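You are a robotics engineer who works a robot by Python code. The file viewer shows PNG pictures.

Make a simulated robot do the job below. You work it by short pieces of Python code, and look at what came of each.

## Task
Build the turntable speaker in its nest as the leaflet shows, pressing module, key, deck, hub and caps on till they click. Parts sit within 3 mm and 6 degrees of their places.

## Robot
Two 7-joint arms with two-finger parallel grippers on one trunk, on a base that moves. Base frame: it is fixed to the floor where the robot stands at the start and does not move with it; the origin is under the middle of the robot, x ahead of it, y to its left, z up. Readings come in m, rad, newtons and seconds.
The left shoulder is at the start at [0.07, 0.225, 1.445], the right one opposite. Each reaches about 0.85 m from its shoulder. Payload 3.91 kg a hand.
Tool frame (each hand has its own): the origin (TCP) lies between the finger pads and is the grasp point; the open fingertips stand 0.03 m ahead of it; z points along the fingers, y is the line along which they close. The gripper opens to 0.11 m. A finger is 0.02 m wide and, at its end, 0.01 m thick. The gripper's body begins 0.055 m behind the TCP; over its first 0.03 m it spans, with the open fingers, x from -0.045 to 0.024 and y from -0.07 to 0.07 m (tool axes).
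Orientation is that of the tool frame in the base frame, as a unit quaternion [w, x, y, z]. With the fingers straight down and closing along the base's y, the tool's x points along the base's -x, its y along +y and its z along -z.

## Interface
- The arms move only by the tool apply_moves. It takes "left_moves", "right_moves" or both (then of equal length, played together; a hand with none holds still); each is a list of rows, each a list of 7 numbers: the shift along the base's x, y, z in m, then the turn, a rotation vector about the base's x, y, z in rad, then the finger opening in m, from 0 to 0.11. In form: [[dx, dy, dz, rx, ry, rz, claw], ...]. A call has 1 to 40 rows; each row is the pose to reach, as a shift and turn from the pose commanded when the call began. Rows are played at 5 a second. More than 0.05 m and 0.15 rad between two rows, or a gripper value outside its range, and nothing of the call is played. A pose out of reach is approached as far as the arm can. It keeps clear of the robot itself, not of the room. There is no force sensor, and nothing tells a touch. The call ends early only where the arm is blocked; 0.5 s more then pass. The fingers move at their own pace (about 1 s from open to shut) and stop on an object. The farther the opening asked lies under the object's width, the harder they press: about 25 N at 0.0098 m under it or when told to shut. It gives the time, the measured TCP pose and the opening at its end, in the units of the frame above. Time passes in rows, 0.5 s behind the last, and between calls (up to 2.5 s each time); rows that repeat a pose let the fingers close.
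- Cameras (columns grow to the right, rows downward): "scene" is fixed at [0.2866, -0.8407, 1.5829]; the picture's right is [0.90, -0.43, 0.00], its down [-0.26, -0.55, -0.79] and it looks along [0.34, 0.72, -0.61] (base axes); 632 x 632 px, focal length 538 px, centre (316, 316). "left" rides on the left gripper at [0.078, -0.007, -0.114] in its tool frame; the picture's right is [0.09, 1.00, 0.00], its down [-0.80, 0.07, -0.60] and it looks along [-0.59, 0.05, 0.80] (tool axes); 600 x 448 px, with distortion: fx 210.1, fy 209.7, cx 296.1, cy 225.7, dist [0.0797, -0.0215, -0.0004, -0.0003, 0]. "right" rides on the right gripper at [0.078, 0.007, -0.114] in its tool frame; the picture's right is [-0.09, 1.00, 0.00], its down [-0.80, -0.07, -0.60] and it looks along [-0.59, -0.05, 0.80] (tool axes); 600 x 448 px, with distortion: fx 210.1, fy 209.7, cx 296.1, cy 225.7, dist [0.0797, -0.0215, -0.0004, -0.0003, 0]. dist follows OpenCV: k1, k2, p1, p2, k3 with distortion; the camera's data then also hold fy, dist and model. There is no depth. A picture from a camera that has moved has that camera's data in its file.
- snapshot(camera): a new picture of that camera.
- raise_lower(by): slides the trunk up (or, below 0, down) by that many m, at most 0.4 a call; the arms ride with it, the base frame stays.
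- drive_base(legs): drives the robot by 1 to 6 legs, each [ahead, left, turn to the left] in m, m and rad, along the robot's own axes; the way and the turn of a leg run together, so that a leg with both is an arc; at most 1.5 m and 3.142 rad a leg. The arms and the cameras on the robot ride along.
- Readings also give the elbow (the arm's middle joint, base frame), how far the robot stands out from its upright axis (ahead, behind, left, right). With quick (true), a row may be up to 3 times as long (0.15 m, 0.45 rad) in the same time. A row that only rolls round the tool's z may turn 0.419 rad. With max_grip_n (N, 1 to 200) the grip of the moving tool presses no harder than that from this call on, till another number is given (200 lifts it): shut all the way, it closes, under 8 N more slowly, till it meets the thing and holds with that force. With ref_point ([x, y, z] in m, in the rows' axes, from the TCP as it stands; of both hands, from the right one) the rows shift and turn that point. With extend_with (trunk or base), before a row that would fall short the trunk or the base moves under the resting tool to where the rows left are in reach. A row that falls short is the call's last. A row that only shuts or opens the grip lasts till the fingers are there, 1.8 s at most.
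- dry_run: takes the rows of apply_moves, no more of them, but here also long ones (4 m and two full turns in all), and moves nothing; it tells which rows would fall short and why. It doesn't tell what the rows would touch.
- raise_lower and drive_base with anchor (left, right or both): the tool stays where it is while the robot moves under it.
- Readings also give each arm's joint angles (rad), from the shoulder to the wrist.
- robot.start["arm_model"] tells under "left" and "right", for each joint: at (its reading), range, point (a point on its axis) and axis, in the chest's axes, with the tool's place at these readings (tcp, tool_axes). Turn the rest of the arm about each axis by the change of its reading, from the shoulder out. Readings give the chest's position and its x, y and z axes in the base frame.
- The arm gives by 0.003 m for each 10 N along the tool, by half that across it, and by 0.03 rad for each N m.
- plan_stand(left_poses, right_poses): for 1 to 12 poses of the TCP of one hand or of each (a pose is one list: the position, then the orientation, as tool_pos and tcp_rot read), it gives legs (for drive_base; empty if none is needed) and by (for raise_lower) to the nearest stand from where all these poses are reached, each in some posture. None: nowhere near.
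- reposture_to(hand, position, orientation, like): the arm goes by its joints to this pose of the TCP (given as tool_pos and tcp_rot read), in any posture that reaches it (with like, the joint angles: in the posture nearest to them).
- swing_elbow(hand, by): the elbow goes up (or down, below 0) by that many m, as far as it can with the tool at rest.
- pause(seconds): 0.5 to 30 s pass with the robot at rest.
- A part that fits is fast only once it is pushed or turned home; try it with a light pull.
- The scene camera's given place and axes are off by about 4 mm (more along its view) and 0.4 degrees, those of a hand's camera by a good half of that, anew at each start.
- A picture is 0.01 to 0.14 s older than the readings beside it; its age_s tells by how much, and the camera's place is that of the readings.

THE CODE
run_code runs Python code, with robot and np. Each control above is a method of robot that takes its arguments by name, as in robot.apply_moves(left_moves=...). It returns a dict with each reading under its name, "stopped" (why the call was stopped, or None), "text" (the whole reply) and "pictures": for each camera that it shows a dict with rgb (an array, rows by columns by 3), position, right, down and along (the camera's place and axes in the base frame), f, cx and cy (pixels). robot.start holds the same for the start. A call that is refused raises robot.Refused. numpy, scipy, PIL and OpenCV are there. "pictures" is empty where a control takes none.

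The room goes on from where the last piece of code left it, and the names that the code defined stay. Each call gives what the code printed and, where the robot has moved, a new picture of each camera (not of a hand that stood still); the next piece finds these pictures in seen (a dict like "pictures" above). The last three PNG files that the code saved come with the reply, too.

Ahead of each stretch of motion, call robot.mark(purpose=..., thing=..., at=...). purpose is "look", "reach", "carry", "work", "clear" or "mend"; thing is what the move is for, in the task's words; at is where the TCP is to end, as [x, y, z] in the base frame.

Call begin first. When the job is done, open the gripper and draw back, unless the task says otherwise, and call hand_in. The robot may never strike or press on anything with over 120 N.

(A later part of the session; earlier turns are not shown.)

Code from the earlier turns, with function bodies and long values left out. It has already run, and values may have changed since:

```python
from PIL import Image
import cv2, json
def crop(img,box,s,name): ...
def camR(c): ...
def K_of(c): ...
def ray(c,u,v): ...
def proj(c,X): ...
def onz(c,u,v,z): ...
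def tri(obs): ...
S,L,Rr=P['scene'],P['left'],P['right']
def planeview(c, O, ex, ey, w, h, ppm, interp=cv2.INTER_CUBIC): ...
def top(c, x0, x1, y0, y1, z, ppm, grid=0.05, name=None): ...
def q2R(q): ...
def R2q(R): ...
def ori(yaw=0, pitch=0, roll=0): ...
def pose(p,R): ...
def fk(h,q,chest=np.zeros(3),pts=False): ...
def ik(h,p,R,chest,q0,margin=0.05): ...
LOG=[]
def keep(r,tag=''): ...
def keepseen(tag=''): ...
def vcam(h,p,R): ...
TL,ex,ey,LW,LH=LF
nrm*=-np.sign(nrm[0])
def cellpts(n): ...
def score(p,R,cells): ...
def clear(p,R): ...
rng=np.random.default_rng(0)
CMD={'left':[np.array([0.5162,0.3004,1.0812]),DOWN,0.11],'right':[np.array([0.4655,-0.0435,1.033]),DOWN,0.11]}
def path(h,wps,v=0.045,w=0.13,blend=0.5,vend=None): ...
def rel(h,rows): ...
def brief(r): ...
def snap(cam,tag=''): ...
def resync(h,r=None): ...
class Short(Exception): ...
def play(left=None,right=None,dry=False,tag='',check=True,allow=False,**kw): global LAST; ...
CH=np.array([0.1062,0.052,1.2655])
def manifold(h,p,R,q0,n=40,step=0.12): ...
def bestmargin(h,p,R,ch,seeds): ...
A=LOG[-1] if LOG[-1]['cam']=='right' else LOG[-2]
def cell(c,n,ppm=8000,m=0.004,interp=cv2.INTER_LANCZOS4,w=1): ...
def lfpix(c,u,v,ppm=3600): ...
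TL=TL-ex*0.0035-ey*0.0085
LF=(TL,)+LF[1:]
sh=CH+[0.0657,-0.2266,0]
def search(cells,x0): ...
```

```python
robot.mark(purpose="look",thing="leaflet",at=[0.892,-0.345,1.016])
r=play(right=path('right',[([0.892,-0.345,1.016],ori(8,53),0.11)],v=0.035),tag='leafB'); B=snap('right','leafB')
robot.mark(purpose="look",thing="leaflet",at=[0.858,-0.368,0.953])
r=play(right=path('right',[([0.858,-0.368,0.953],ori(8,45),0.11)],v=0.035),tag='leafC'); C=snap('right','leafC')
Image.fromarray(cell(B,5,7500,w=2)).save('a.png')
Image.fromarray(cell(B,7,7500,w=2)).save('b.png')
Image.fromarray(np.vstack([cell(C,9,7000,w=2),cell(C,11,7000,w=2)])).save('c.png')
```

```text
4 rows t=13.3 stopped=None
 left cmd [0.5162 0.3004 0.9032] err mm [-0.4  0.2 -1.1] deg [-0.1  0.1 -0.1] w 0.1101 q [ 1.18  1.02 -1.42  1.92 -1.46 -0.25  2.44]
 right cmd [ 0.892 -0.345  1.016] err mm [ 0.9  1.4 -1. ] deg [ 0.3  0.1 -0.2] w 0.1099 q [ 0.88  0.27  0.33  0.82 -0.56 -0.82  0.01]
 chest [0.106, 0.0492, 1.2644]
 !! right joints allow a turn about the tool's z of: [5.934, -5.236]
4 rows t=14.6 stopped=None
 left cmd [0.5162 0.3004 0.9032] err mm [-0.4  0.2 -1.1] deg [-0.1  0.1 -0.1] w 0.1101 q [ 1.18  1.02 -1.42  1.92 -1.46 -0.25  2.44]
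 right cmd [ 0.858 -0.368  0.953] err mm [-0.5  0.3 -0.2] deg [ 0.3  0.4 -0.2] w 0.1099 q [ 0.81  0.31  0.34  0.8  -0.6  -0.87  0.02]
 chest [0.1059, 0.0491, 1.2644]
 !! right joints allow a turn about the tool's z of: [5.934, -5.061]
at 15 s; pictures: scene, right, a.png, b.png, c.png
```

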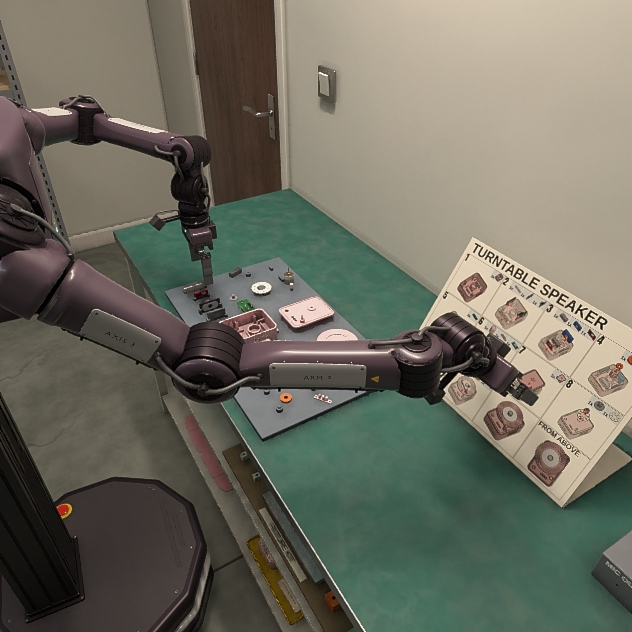

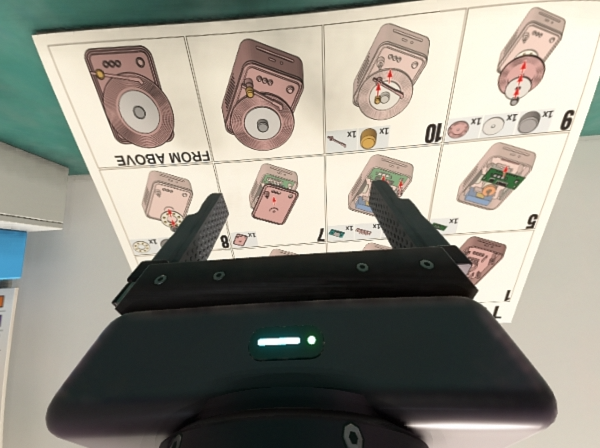

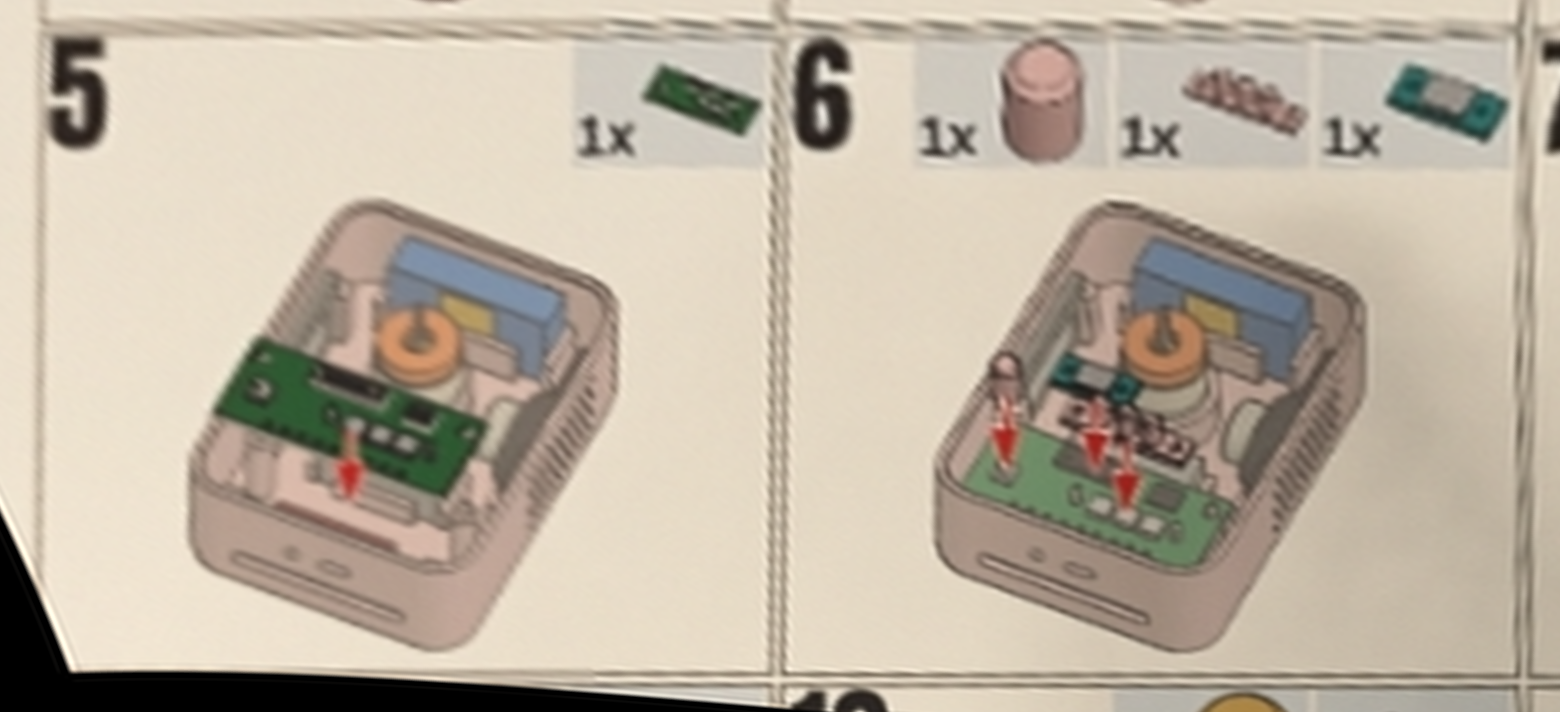

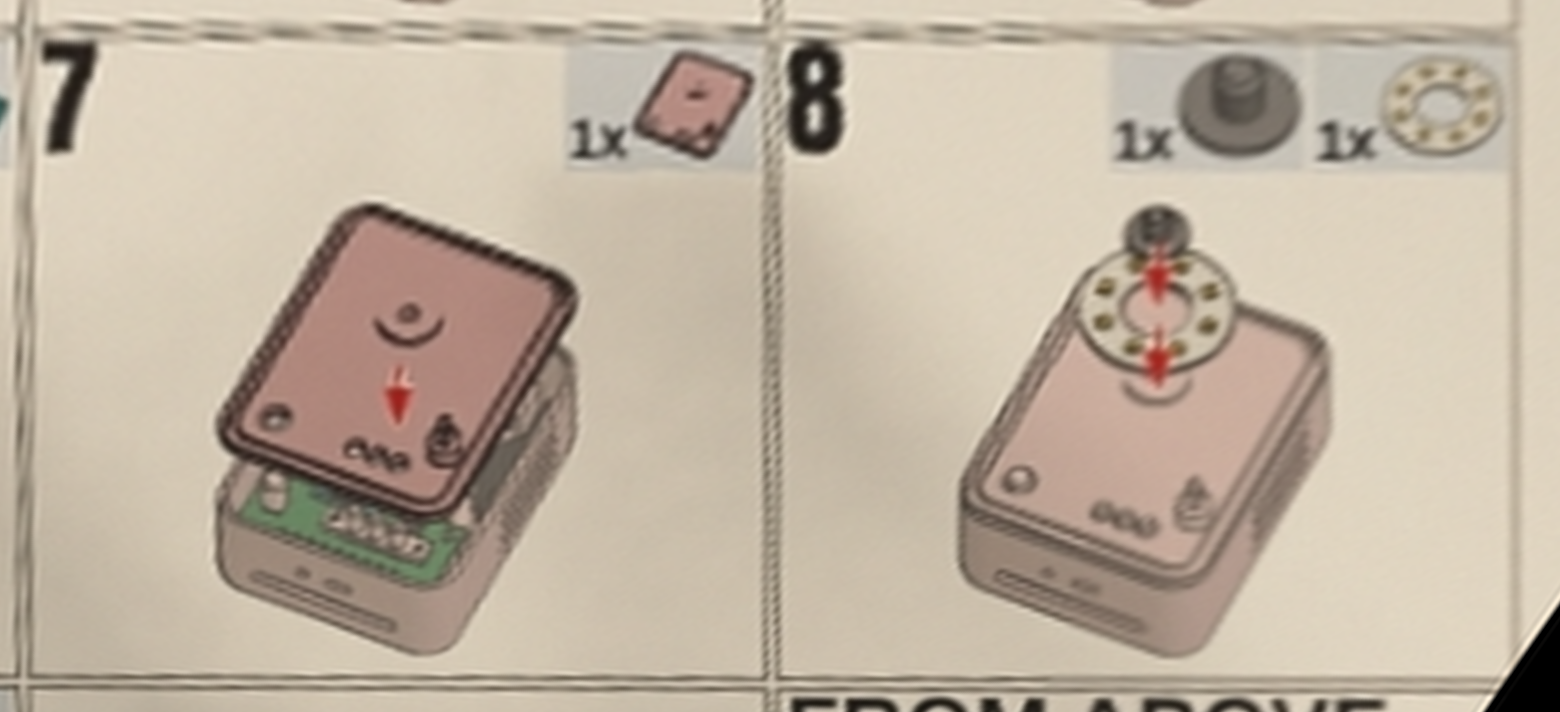

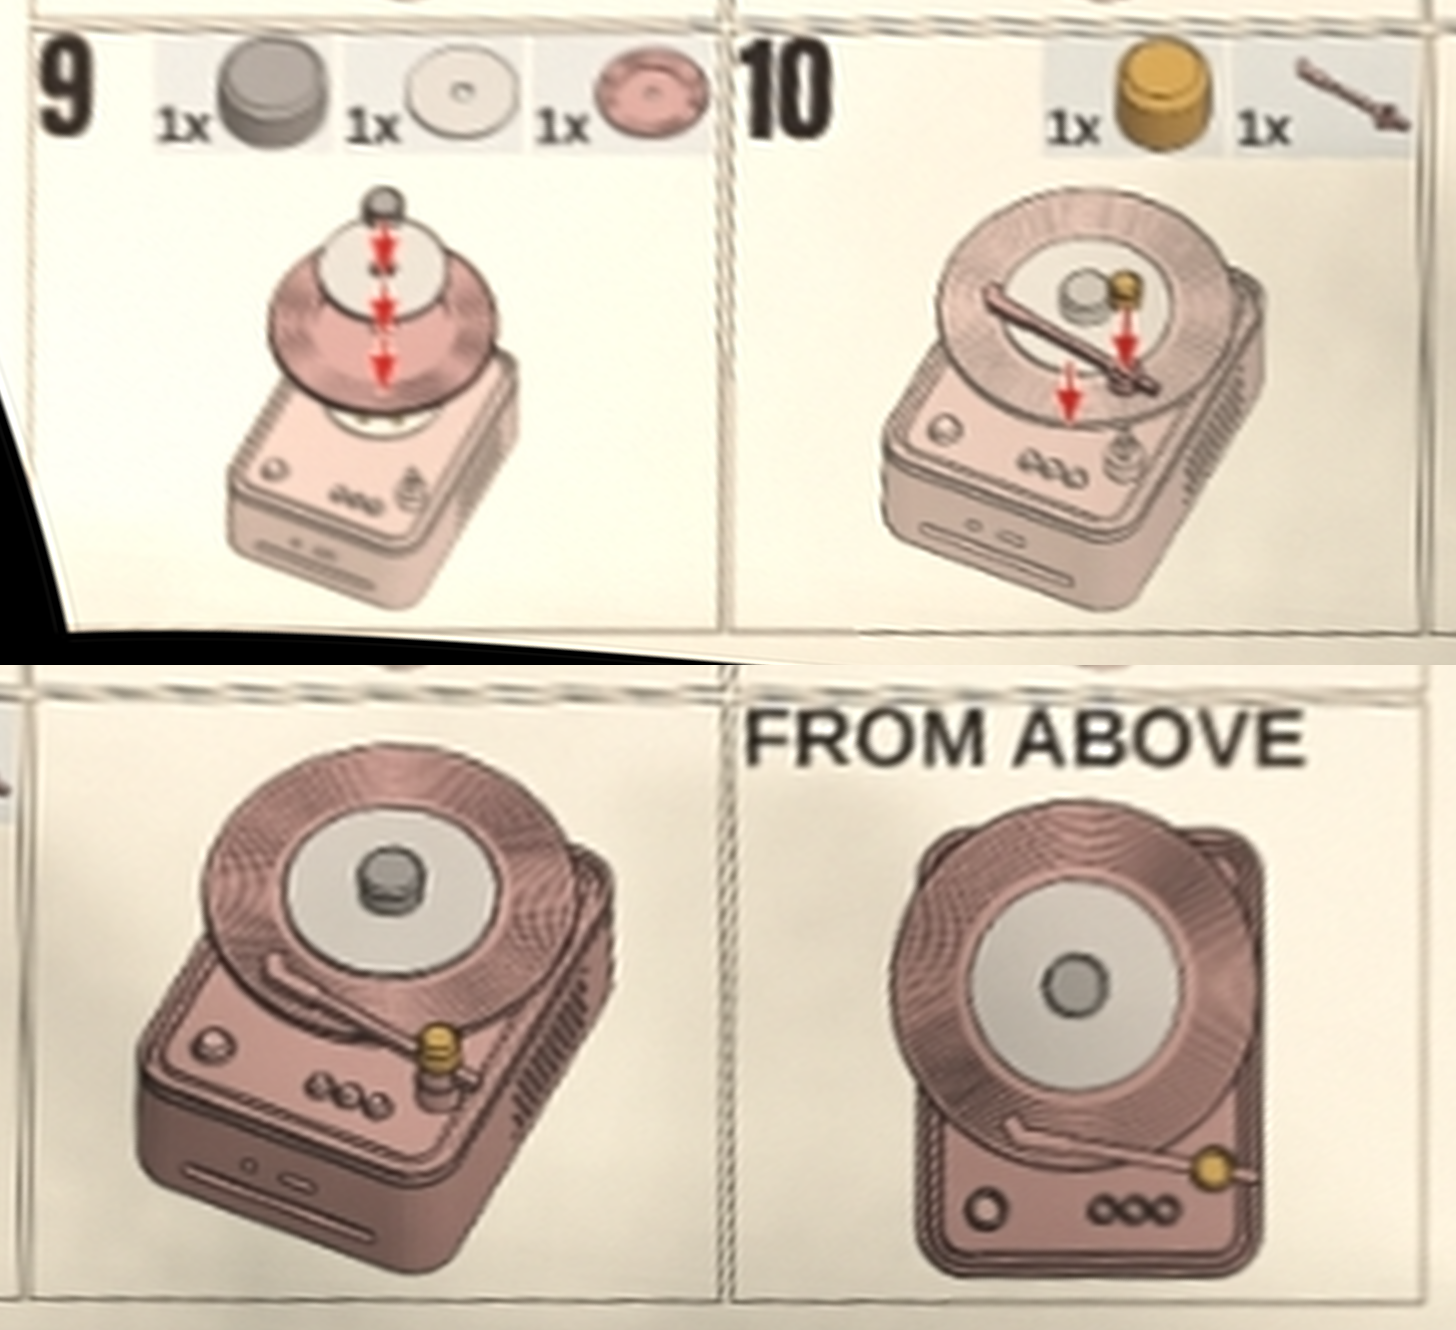

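```python
robot.mark(purpose="look",thing="slots in the case",at=[0.62,0.06,0.905])
r=robot.raise_lower(by=0.07,anchor='left'); LAST=r
dz=r['chest position'][2]-1.2644; print(dz)
CMD['right'][0]=CMD['right'][0]+[0,0,0.07]
print(brief(r))
rows=path('right',[([0.76,-0.2,0.97],ori(40,15),.11),([0.62,0.06,0.905],ori(105,0),.11)])
play(right=rows,dry=True)
```

```text
0.06800000000000006
t=16.2 stopped=None
 left cmd [0.5162 0.3004 0.9032] err mm [-0.5  0.  -1. ] deg [ 0.   0.1 -0.1] w 0.1101 q [ 1.07  0.97 -1.49  1.79 -1.29 -0.34  2.33]
 right cmd [ 0.858 -0.368  1.023] err mm [-0.6  1.  -0.6] deg [ 0.3  0.4 -0.2] w 0.1099 q [ 0.81  0.3   0.34  0.8  -0.6  -0.88  0.02]
 chest [0.1064, 0.0483, 1.3324]
17 rows; every row is in reach
at 16 s; pictures: scene, right
```

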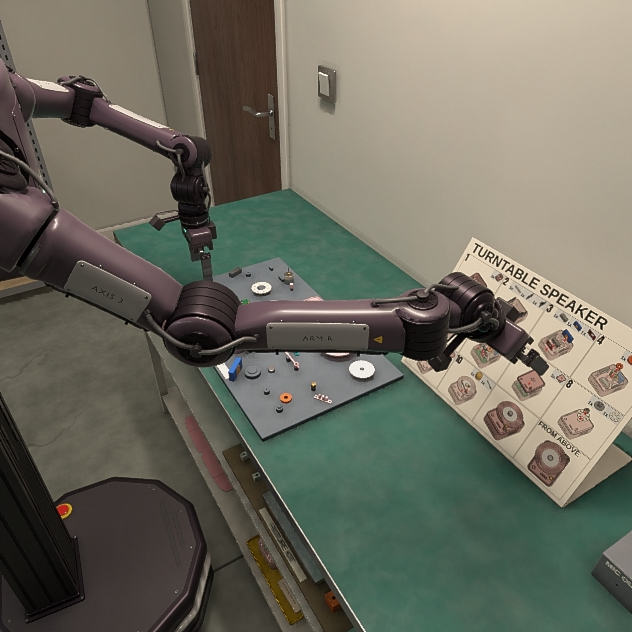

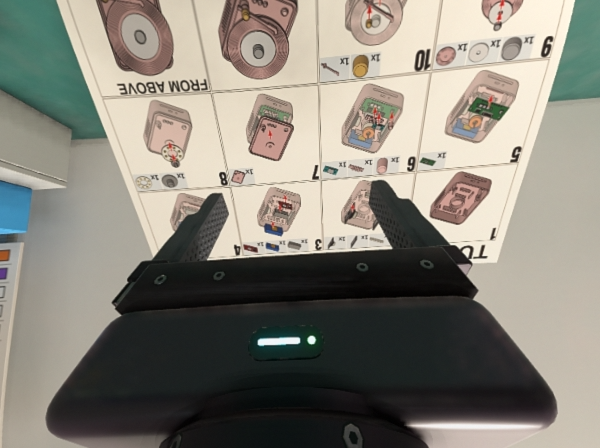

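```python
print([(i,d['cam'],d['tag']) for i,d in enumerate(LOG)])
R7,L8=LOG[7],LOG[8]
def cp(box,s,u,v): return (box[0]+u/s-.5,box[1]+v/s-.5)
bR=(200,80);bL=(0,90)
# motor shaft tip, deck post tip
print('shaft',tri([(R7,*cp(bR,3.8,1375,866)),(S,*cp((170,245),5.5,652,125))]))
print('post',tri([(L8,*cp(bL,4.2,360,825)),(S,*cp((170,245),5.5,728,387))]))
for z in(0.835,0.84,0.845,0.85):
    print(z,[np.round(onz(R7,*cp(bR,3.8,*p),z),4) for p in[(1250,258),(1330,460),(1080,645)]],[np.round(onz(L8,*cp(bL,4.2,*p),z),4) for p in[(60,175),(360,390),(350,650)]])
ims=[top(c,0.47,0.63,0.0,0.15,0.842,4500,0.02) for c in(R7,L8)]
Image.fromarray(np.hstack(ims)).save('a.png')
```

```text
[(0, 'scene', 'start'), (1, 'right', 'start'), (2, 'left', 'start'), (3, 'scene', 'drive'), (4, 'right', 'drive'), (5, 'left', 'drive'), (6, 'scene', 'low'), (7, 'right', 'low'), (8, 'left', 'low'), (9, 'scene', 'leafA'), (10, 'right', 'leafA'), (11, 'left', 'leafA'), (12, 'right', 'leafB'), (13, 'right', 'leafC')]
shaft (array([0.71214223, 0.22731373, 0.86451447]), [array([-5.6, -1.7]), array([-1.1, -1.4])])
post (array([0.67798723, 0.05707378, 0.84141477]), [array([-0.1, -2.4]), array([ 0.7, -1. ])])
0.835 [array([0.5089, 0.0894, 0.835 ]), array([0.5626, 0.1411, 0.835 ]), array([0.6293, 0.1209, 0.835 ])] [array([0.5015, 0.0821, 0.835 ]), array([0.5409, 0.1141, 0.835 ]), array([0.6181, 0.0768, 0.835 ])]
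0.84 [array([0.5061, 0.084 , 0.84  ]), array([0.5582, 0.134 , 0.84  ]), array([0.6227, 0.1145, 0.84  ])] [array([0.4998, 0.0879, 0.84  ]), array([0.5381, 0.119 , 0.84  ]), array([0.6131, 0.0827, 0.84  ])]
0.845 [array([0.5034, 0.0786, 0.845 ]), array([0.5537, 0.127 , 0.845 ]), array([0.6161, 0.1081, 0.845 ])] [array([0.498 , 0.0937, 0.845 ]), array([0.5353, 0.124 , 0.845 ]), array([0.6082, 0.0887, 0.845 ])]
0.85 [array([0.5007, 0.0732, 0.85  ]), array([0.5492, 0.1199, 0.85  ]), array([0.6095, 0.1017, 0.85  ])] [array([0.4963, 0.0995, 0.85  ]), array([0.5324, 0.1289, 0.85  ]), array([0.6033, 0.0946, 0.85  ])]
at 16 s; pictures: a.png
```

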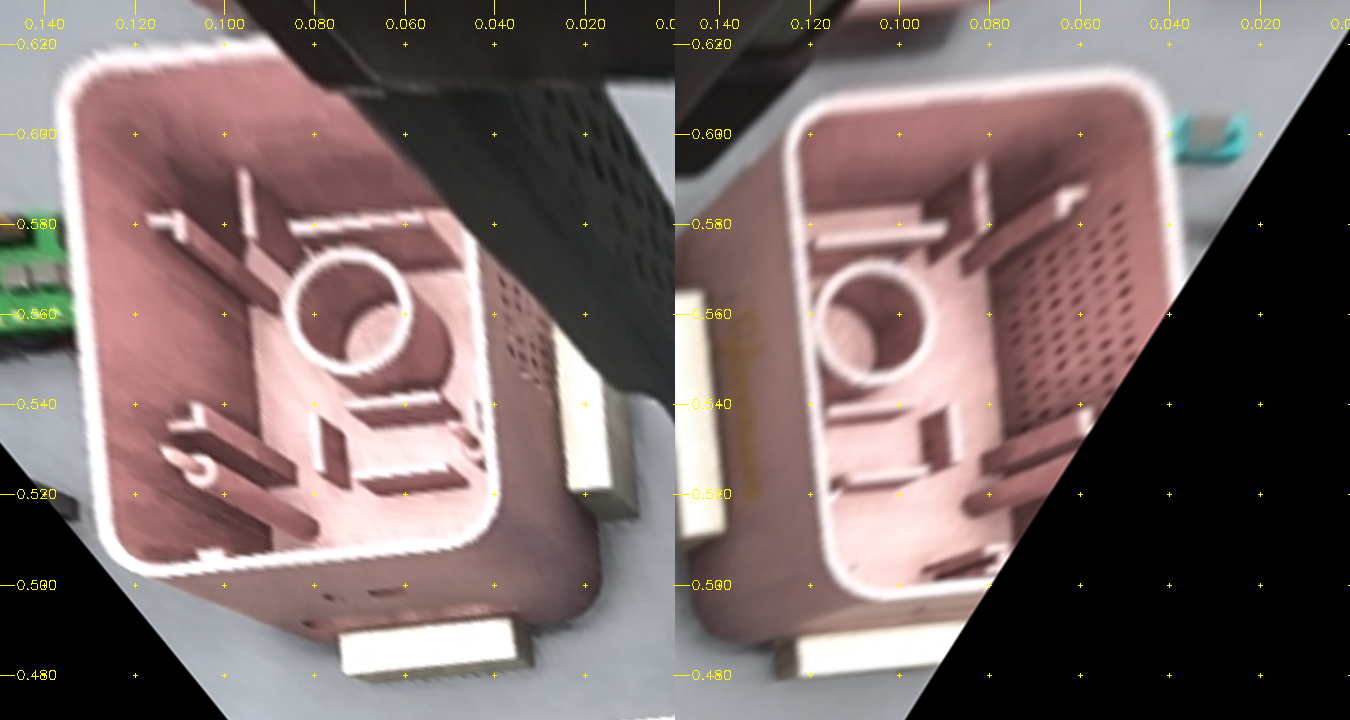

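```python
robot.mark(purpose="look",thing="slots in the case",at=[0.524,0.092,0.895])
rows=path('right',[([0.75,-0.2,0.965],ori(45,15),.11),([0.62,0.0,0.92],ori(100,0),.11),([0.524,0.092,0.895],ori(135,0),.11)],w=0.14)
r=play(right=rows,tag='V1'); V1=snap('right','V1')
crop(V1['rgb'],(150,0,450,260),5,'a.png')
```

```text
19 rows t=22.0 stopped=None
 left cmd [0.5162 0.3004 0.9032] err mm [-0.2 -0.2  0.2] deg [-0.1  0.1 -0.1] w 0.1101 q [ 1.07  0.97 -1.5   1.78 -1.29 -0.34  2.33]
 right cmd [0.524 0.092 0.895] err mm [2.  1.6 0.5] deg [-0.4  0.  -0.4] w 0.1099 q [ 0.17 -0.14 -0.59  1.52 -0.2  -1.74 -1.54]
 chest [0.1068, 0.0527, 1.3345]
 !! right joints allow a turn about the tool's z of: [1.396, 0.0]
at 22 s; pictures: scene, right, a.png
```

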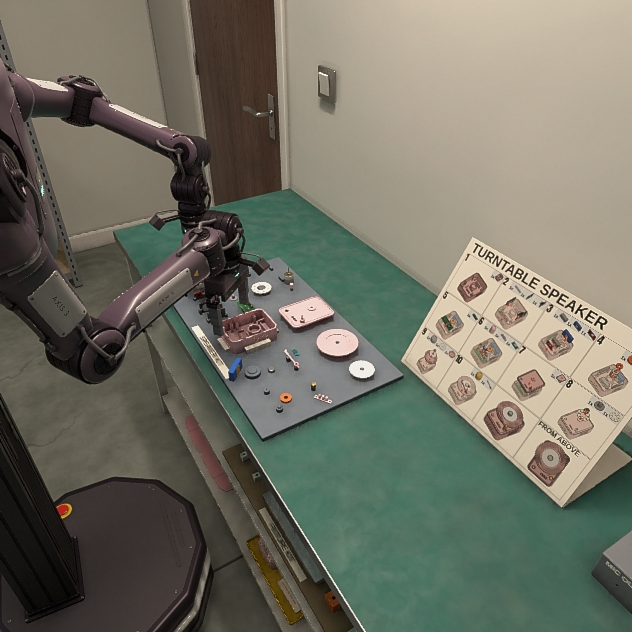

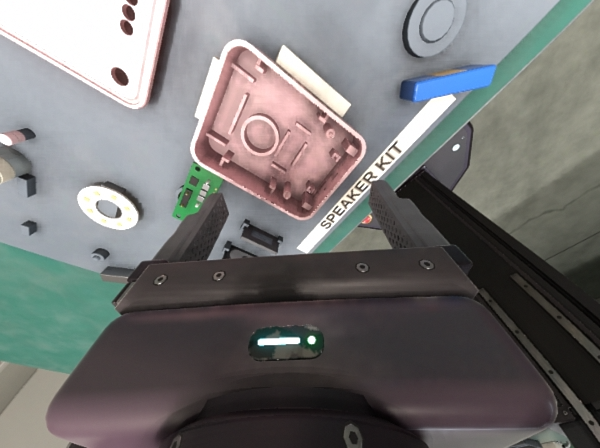

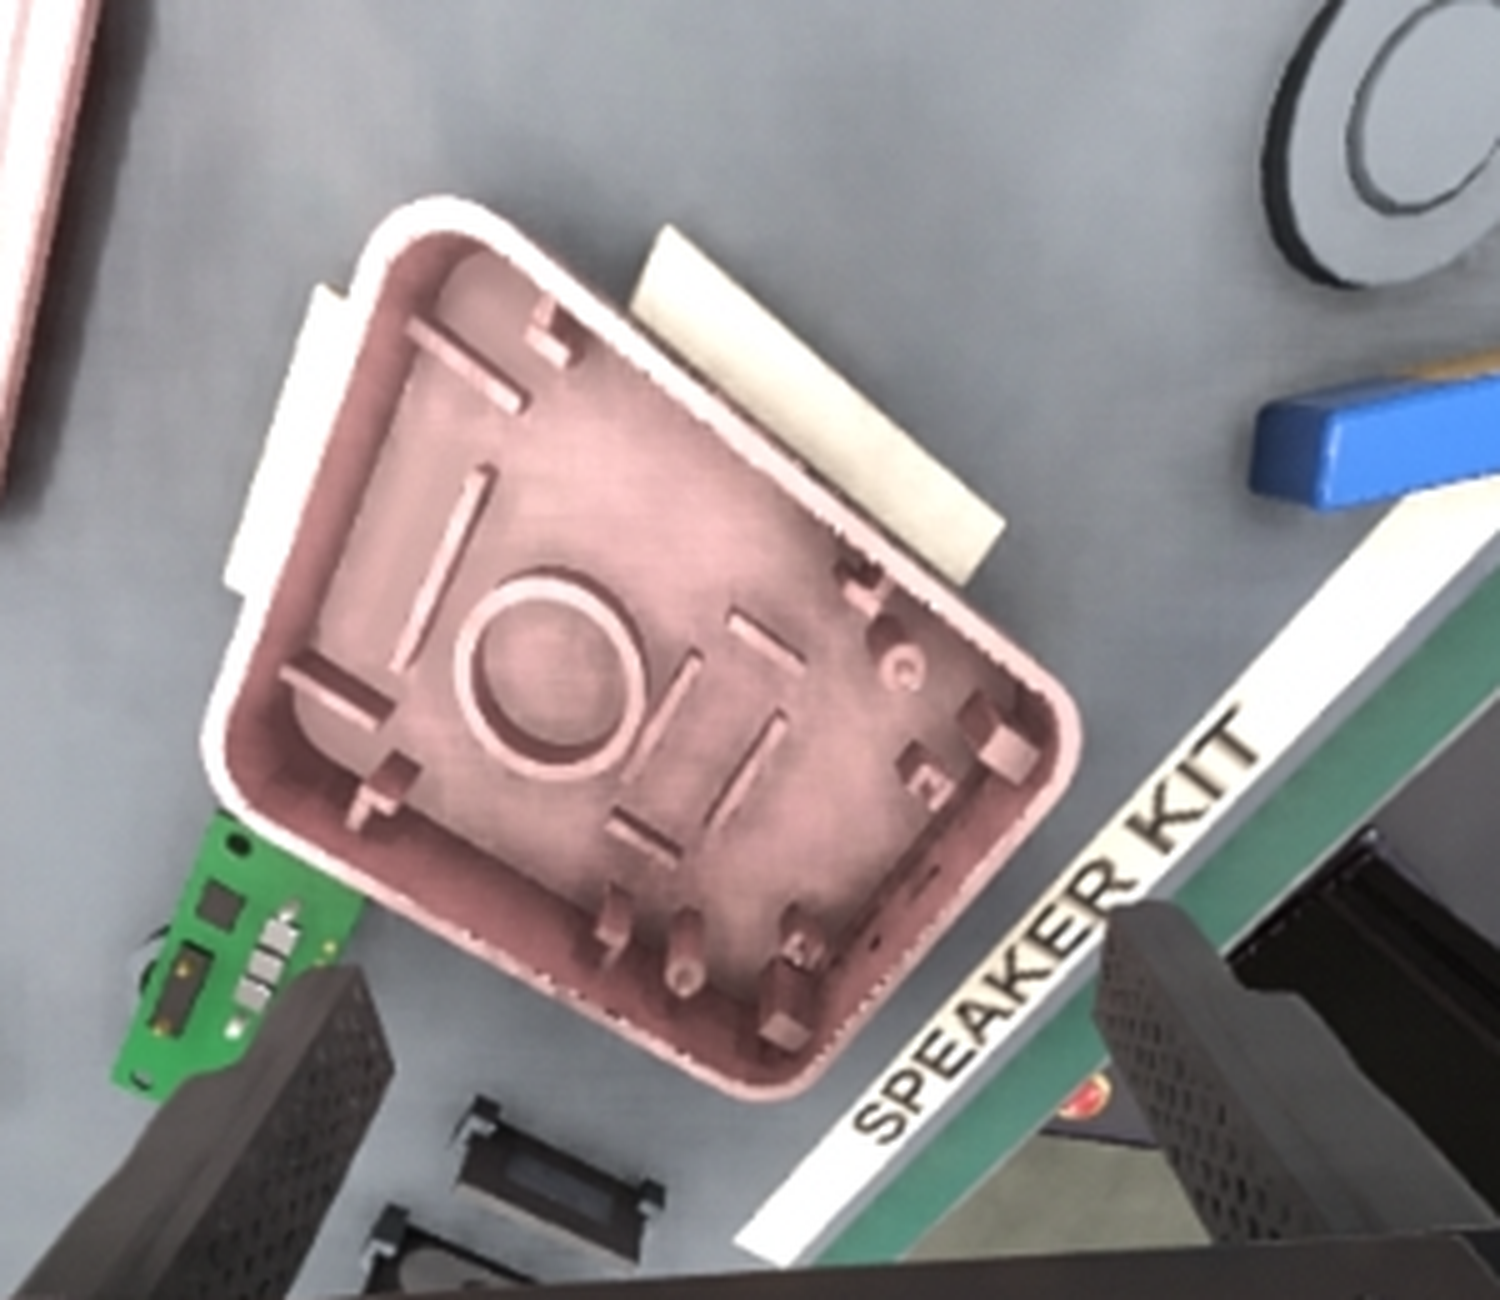

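```python
YAW=6.0; C0=np.array([0.5565,0.0825,0])
def cf():
    a=np.radians(YAW); return np.array([np.cos(a),np.sin(a),0]),np.array([-np.sin(a),np.cos(a),0])
def W(u,v,z):  # case frame mm, z in mm above 0.8 -> world
    eu,ev=cf(); return C0+eu*u/1000+ev*v/1000+np.array([0,0,0.8+z/1000])
def Cc(X):
    eu,ev=cf(); d=np.array(X)-C0; return np.stack([d@eu*1000,d@ev*1000,(d[...,2]-0.8)*1000],-1)
def enh(im,lo=0.5,hi=99.5,g=1.0):
    a,b=np.percentile(im,[lo,hi]); return (np.clip((im.astype(float)-a)/(b-a),0,1)**g*255).astype(np.uint8)
def ctop(c,u0,u1,v0,v1,z,s=10,grid=10,e=False,g=1.0):
    eu,ev=cf()
    im=planeview(c,W(u1,v1,z),-ev,-eu,(v1-v0)/1000,(u1-u0)/1000,s*1000,cv2.INTER_LANCZOS4).copy()
    if e: im=enh(im,g=g)
    if grid:
        col=(0,255,255)
        for u in np.arange(np.ceil(u0/grid)*grid,u1,grid):
            y=int(round((u1-u)*s-.5)); cv2.putText(im,'%g'%u,(2,y+4),0,.45,col,1)
            for v in np.arange(np.ceil(v0/grid)*grid,v1,grid):
                cv2.drawMarker(im,(int(round((v1-v)*s-.5)),y),col,0,5,1)
        for v in np.arange(np.ceil(v0/grid)*grid,v1,grid):
            cv2.putText(im,'%g'%v,(int((v1-v)*s)-10,12),0,.45,col,1)
    return im
def sv(im,name): Image.fromarray(im).save(name)
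sv(ctop(V1,-65,65,-55,55,46,11),'a.png')
sv(ctop(V1,-75,-15,-50,50,35,15,e=True),'b.png')
```

```text
at 22 s; pictures: a.png, b.png
```

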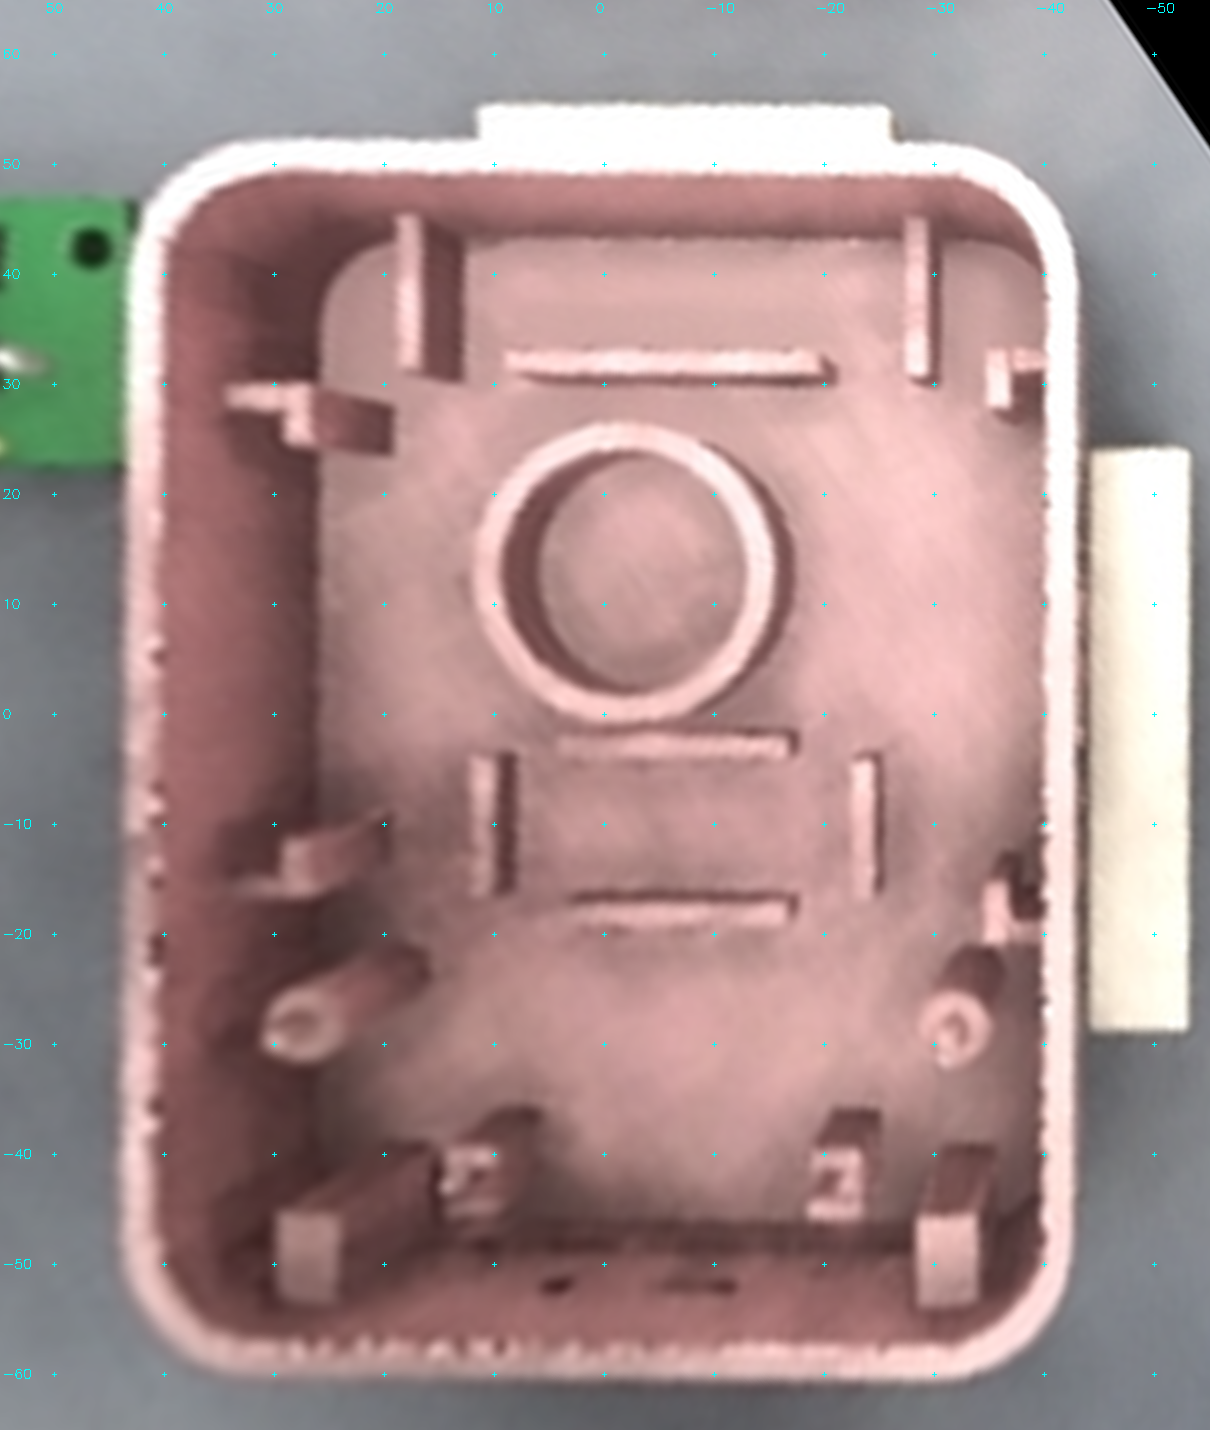

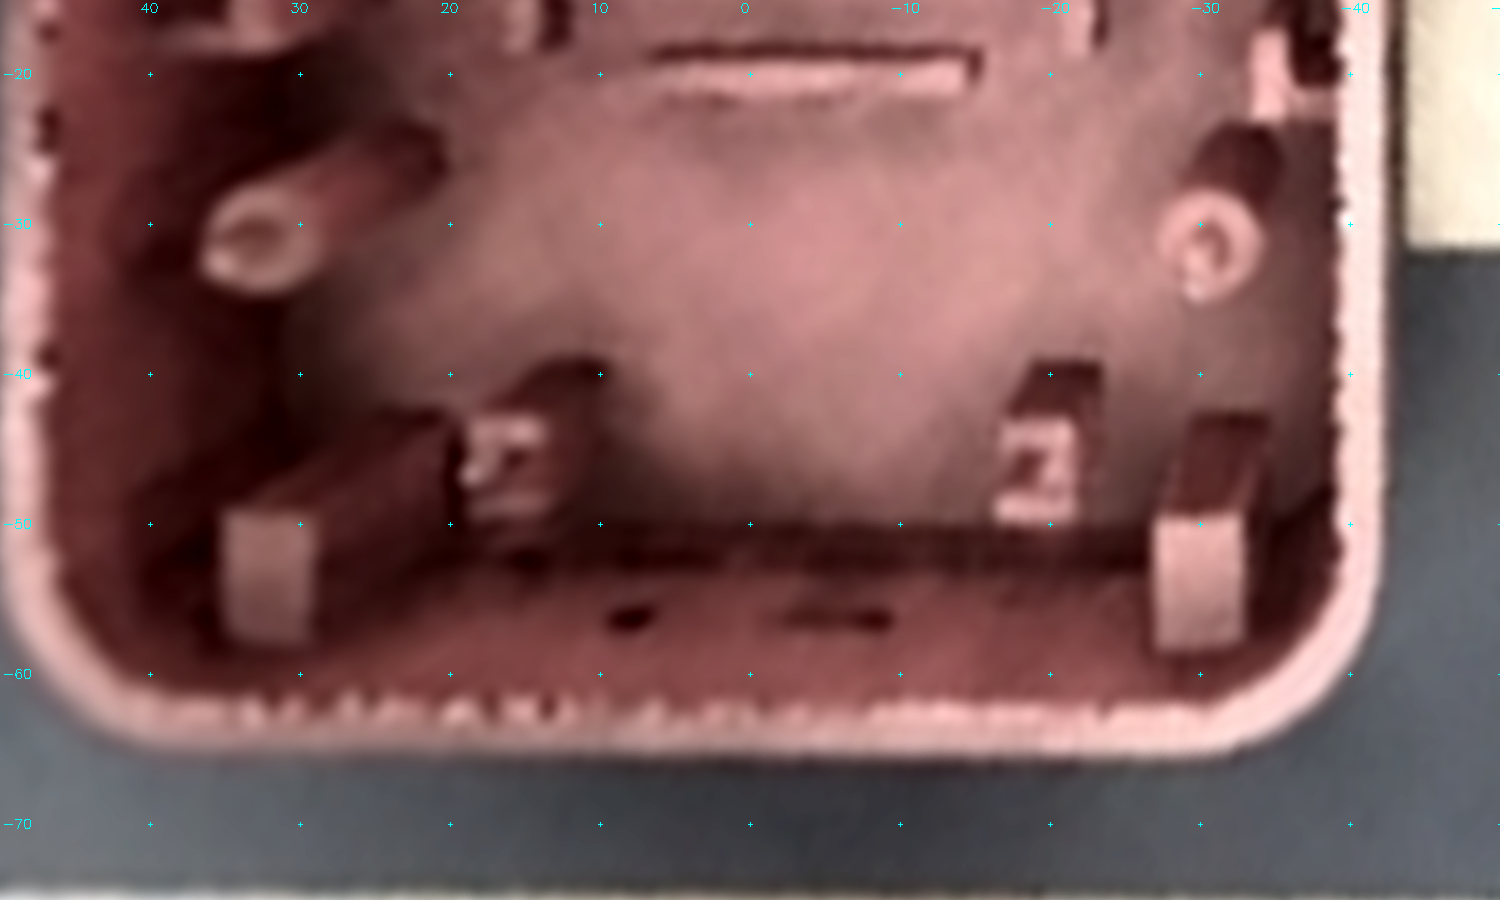

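```python
def toolcam(h):
    ds=[d for d in LOG if d['cam']==h and d['tag']!='leafA']
    ts=[];Rs=[]
    for d in ds:
        Rt=q2R(d['rot']).as_matrix(); ts.append(Rt.T@(d['position']-d['tcp'])); Rs.append(camR(d)@Rt)
    U,_,Vt=np.linalg.svd(np.mean(Rs,0)); return np.mean(ts,0),U@Vt,np.std(ts,0)
for h in('left','right'): print(h,toolcam(h))
def gridcrop(img,box,s,step=10,e=False,g=1):
    a=np.array(img).astype(np.uint8)[box[1]:box[3],box[0]:box[2]]
    im=cv2.resize(a,None,fx=s,fy=s,interpolation=cv2.INTER_LANCZOS4)
    if e: im=enh(im,g=g)
    if step:
        for x in range(int(np.ceil(box[0]/step)*step),box[2],step):
            X=int((x-box[0]+.5)*s); cv2.putText(im,str(x),(X-12,12),0,.4,(0,255,255),1)
            for y in range(int(np.ceil(box[1]/step)*step),box[3],step):
                cv2.drawMarker(im,(X,int((y-box[1]+.5)*s)),(0,255,255),0,5,1)
        for y in range(int(np.ceil(box[1]/step)*step),box[3],step): cv2.putText(im,str(y),(1,int((y-box[1]+.5)*s)+4),0,.4,(0,255,255),1)
    return im
sv(np.hstack([gridcrop(A['rgb'],(150,170,240,270),8,e=True,g=.7),gridcrop(A['rgb'],(360,170,450,270),8,e=True,g=.7)]),'a.png')
sv(np.hstack([gridcrop(LOG[5]['rgb'],(145,165,235,265),8,e=True,g=.7),gridcrop(LOG[5]['rgb'],(355,165,445,265),8,e=True,g=.7)]),'b.png')
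```

```text
left (array([ 0.0772235 , -0.00668161, -0.11361578]), array([[ 9.12641463e-02,  9.95826627e-01, -4.29392177e-04],
       [-7.99868989e-01,  7.30484244e-02, -5.95712622e-01],
       [-5.93195125e-01,  5.47106614e-02,  8.03197539e-01]]), array([0.00132787, 0.00016678, 0.00059251]))
right (array([ 0.07793087,  0.00771167, -0.11394776]), array([[-8.91550290e-02,  9.96017567e-01,  6.21912708e-04],
       [-8.00727625e-01, -7.13029590e-02, -5.94769836e-01],
       [-5.92356861e-01, -5.35247047e-02,  8.03895799e-01]]), array([0.00111484, 0.00052031, 0.00078615]))
at 22 s; pictures: a.png, b.png
```

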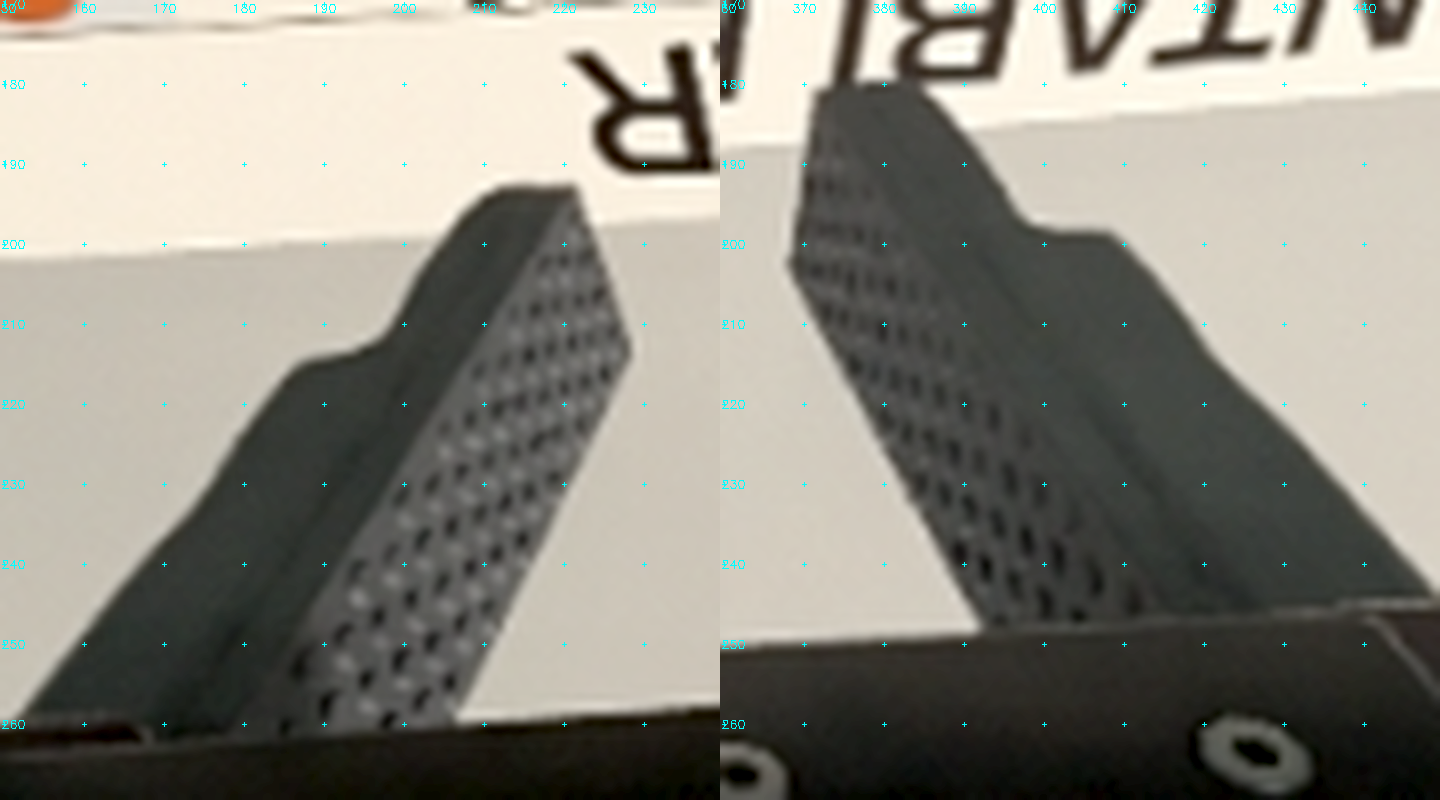

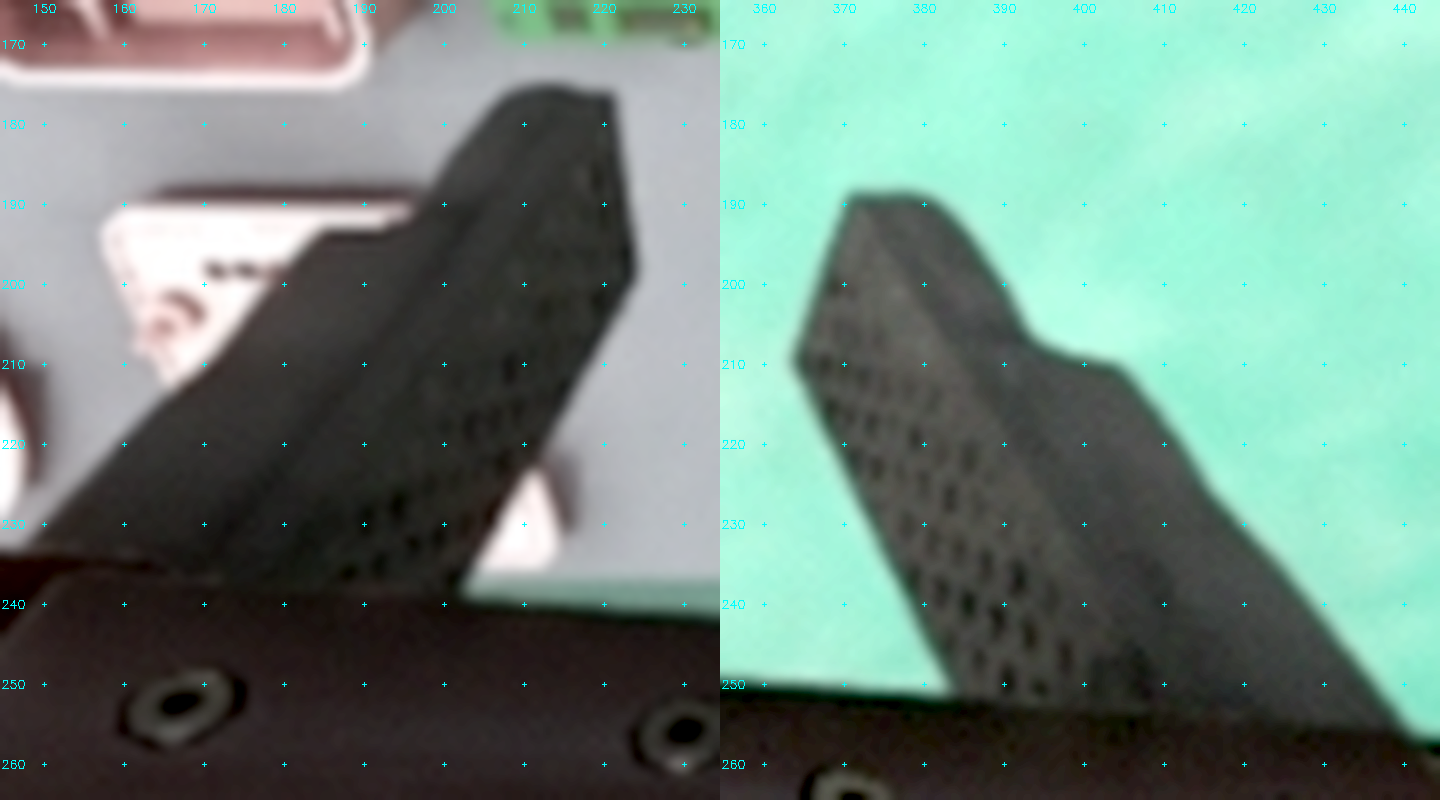

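```python
INTR=dict(f=210.1,fy=209.7,cx=296.1,cy=225.7,dist=np.array([0.0797,-0.0215,-0.0004,-0.0003,0]))
def mkcam(pos,Rm,**k): return dict(position=np.array(pos,float),right=Rm[0],down=Rm[1],along=Rm[2],**INTR,**k)
NOM={}
for h,s in(('left',-1),('right',1)):
    t,Rm,_=toolcam(h); NOM[h]=(np.array([0.078,0.007*s,-0.114]),Rm)
FP={'right':[(221.6,192.6),(228.6,213.8),(371.6,180.7),(367.8,202.8)],'left':[(221.4,175.8),(224.2,198.6),(370.6,188.6),(363.5,209.5)]}
for h in FP:
    c=mkcam(*NOM[h])
    print(h,[np.round(onz(c,*p,0.03)*1000,1).tolist() for p in FP[h]])
c=mkcam(*NOM['right'])
def onx(c,u,v,x,ax=0):
    r=ray(c,u,v);p=c['position'];return p+r*(x-p[ax])/r[ax]
print('outline on x=0.01',[np.round(onx(c,*p,0.0105)*1000,1).tolist() for p in[(371.6,180.7),(383,179.5),(387,182.5),(398,197.5),(408,198.6),(421,214),(432,225),(448,243)]])
print('pad edges on y=.055',[np.round(onx(c,*p,0.055,1)*1000,1).tolist() for p in[(371.6,180.7),(367.8,202.8),(392,248),(412,245)]])
print('pad edges on y=-.055',[np.round(onx(c,*p,-0.055,1)*1000,1).tolist() for p in[(221.6,192.6),(228.6,213.8),(206.2,259.5),(183,254)]])
```

```text
right [[7.9, -55.9, 30.0], [-11.3, -56.1, 30.0], [7.6, 55.8, 30.0], [-10.9, 55.2, 30.0]]
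left [[11.2, -54.6, 30.0], [-7.4, -54.8, 30.0], [11.1, 55.1, 30.0], [-7.3, 55.1, 30.0]]
outline on x=0.01 [[10.5, 53.8, 24.2], [10.5, 61.5, 24.4], [10.5, 62.5, 19.3], [10.5, 61.9, -1.4], [10.5, 66.7, -3.6], [10.5, 66.4, -20.0], [10.5, 66.9, -29.8], [10.5, 66.9, -42.9]]
pad edges on y=.055 [[8.8, 55.0, 27.7], [-10.4, 55.0, 29.3], [-10.9, 55.0, -21.9], [6.4, 55.0, -38.6]]
pad edges on y=-.055 [[8.9, -55.0, 28.0], [-9.7, -55.0, 27.5], [-9.3, -55.0, -23.3], [9.3, -55.0, -37.5]]
at 22 s; pictures: none, as the robot has not moved
```

```python
HE={'right':NOM['right'][0]+np.array([0.6,0.25,1.9])/1000,'left':NOM['left'][0]+np.array([-1.75,-0.2,-0.3])/1000}
C0=W(-4,0.1,0);C0[2]=0
print(C0)
for i,d in enumerate(LOG): d['i']=i
print(V1['i'])
sv(np.hstack([ctop(c,-110,80,-130,130,15,2.9,20) for c in(R7,L8)]),'a.png')
sv(np.hstack([ctop(c,-110,80,-130,130,15,2.9,20) for c in(V1,LOG[5])]),'b.png')
```

```text
[0.55251146 0.08218134 0.        ]
14
at 22 s; pictures: a.png, b.png
```

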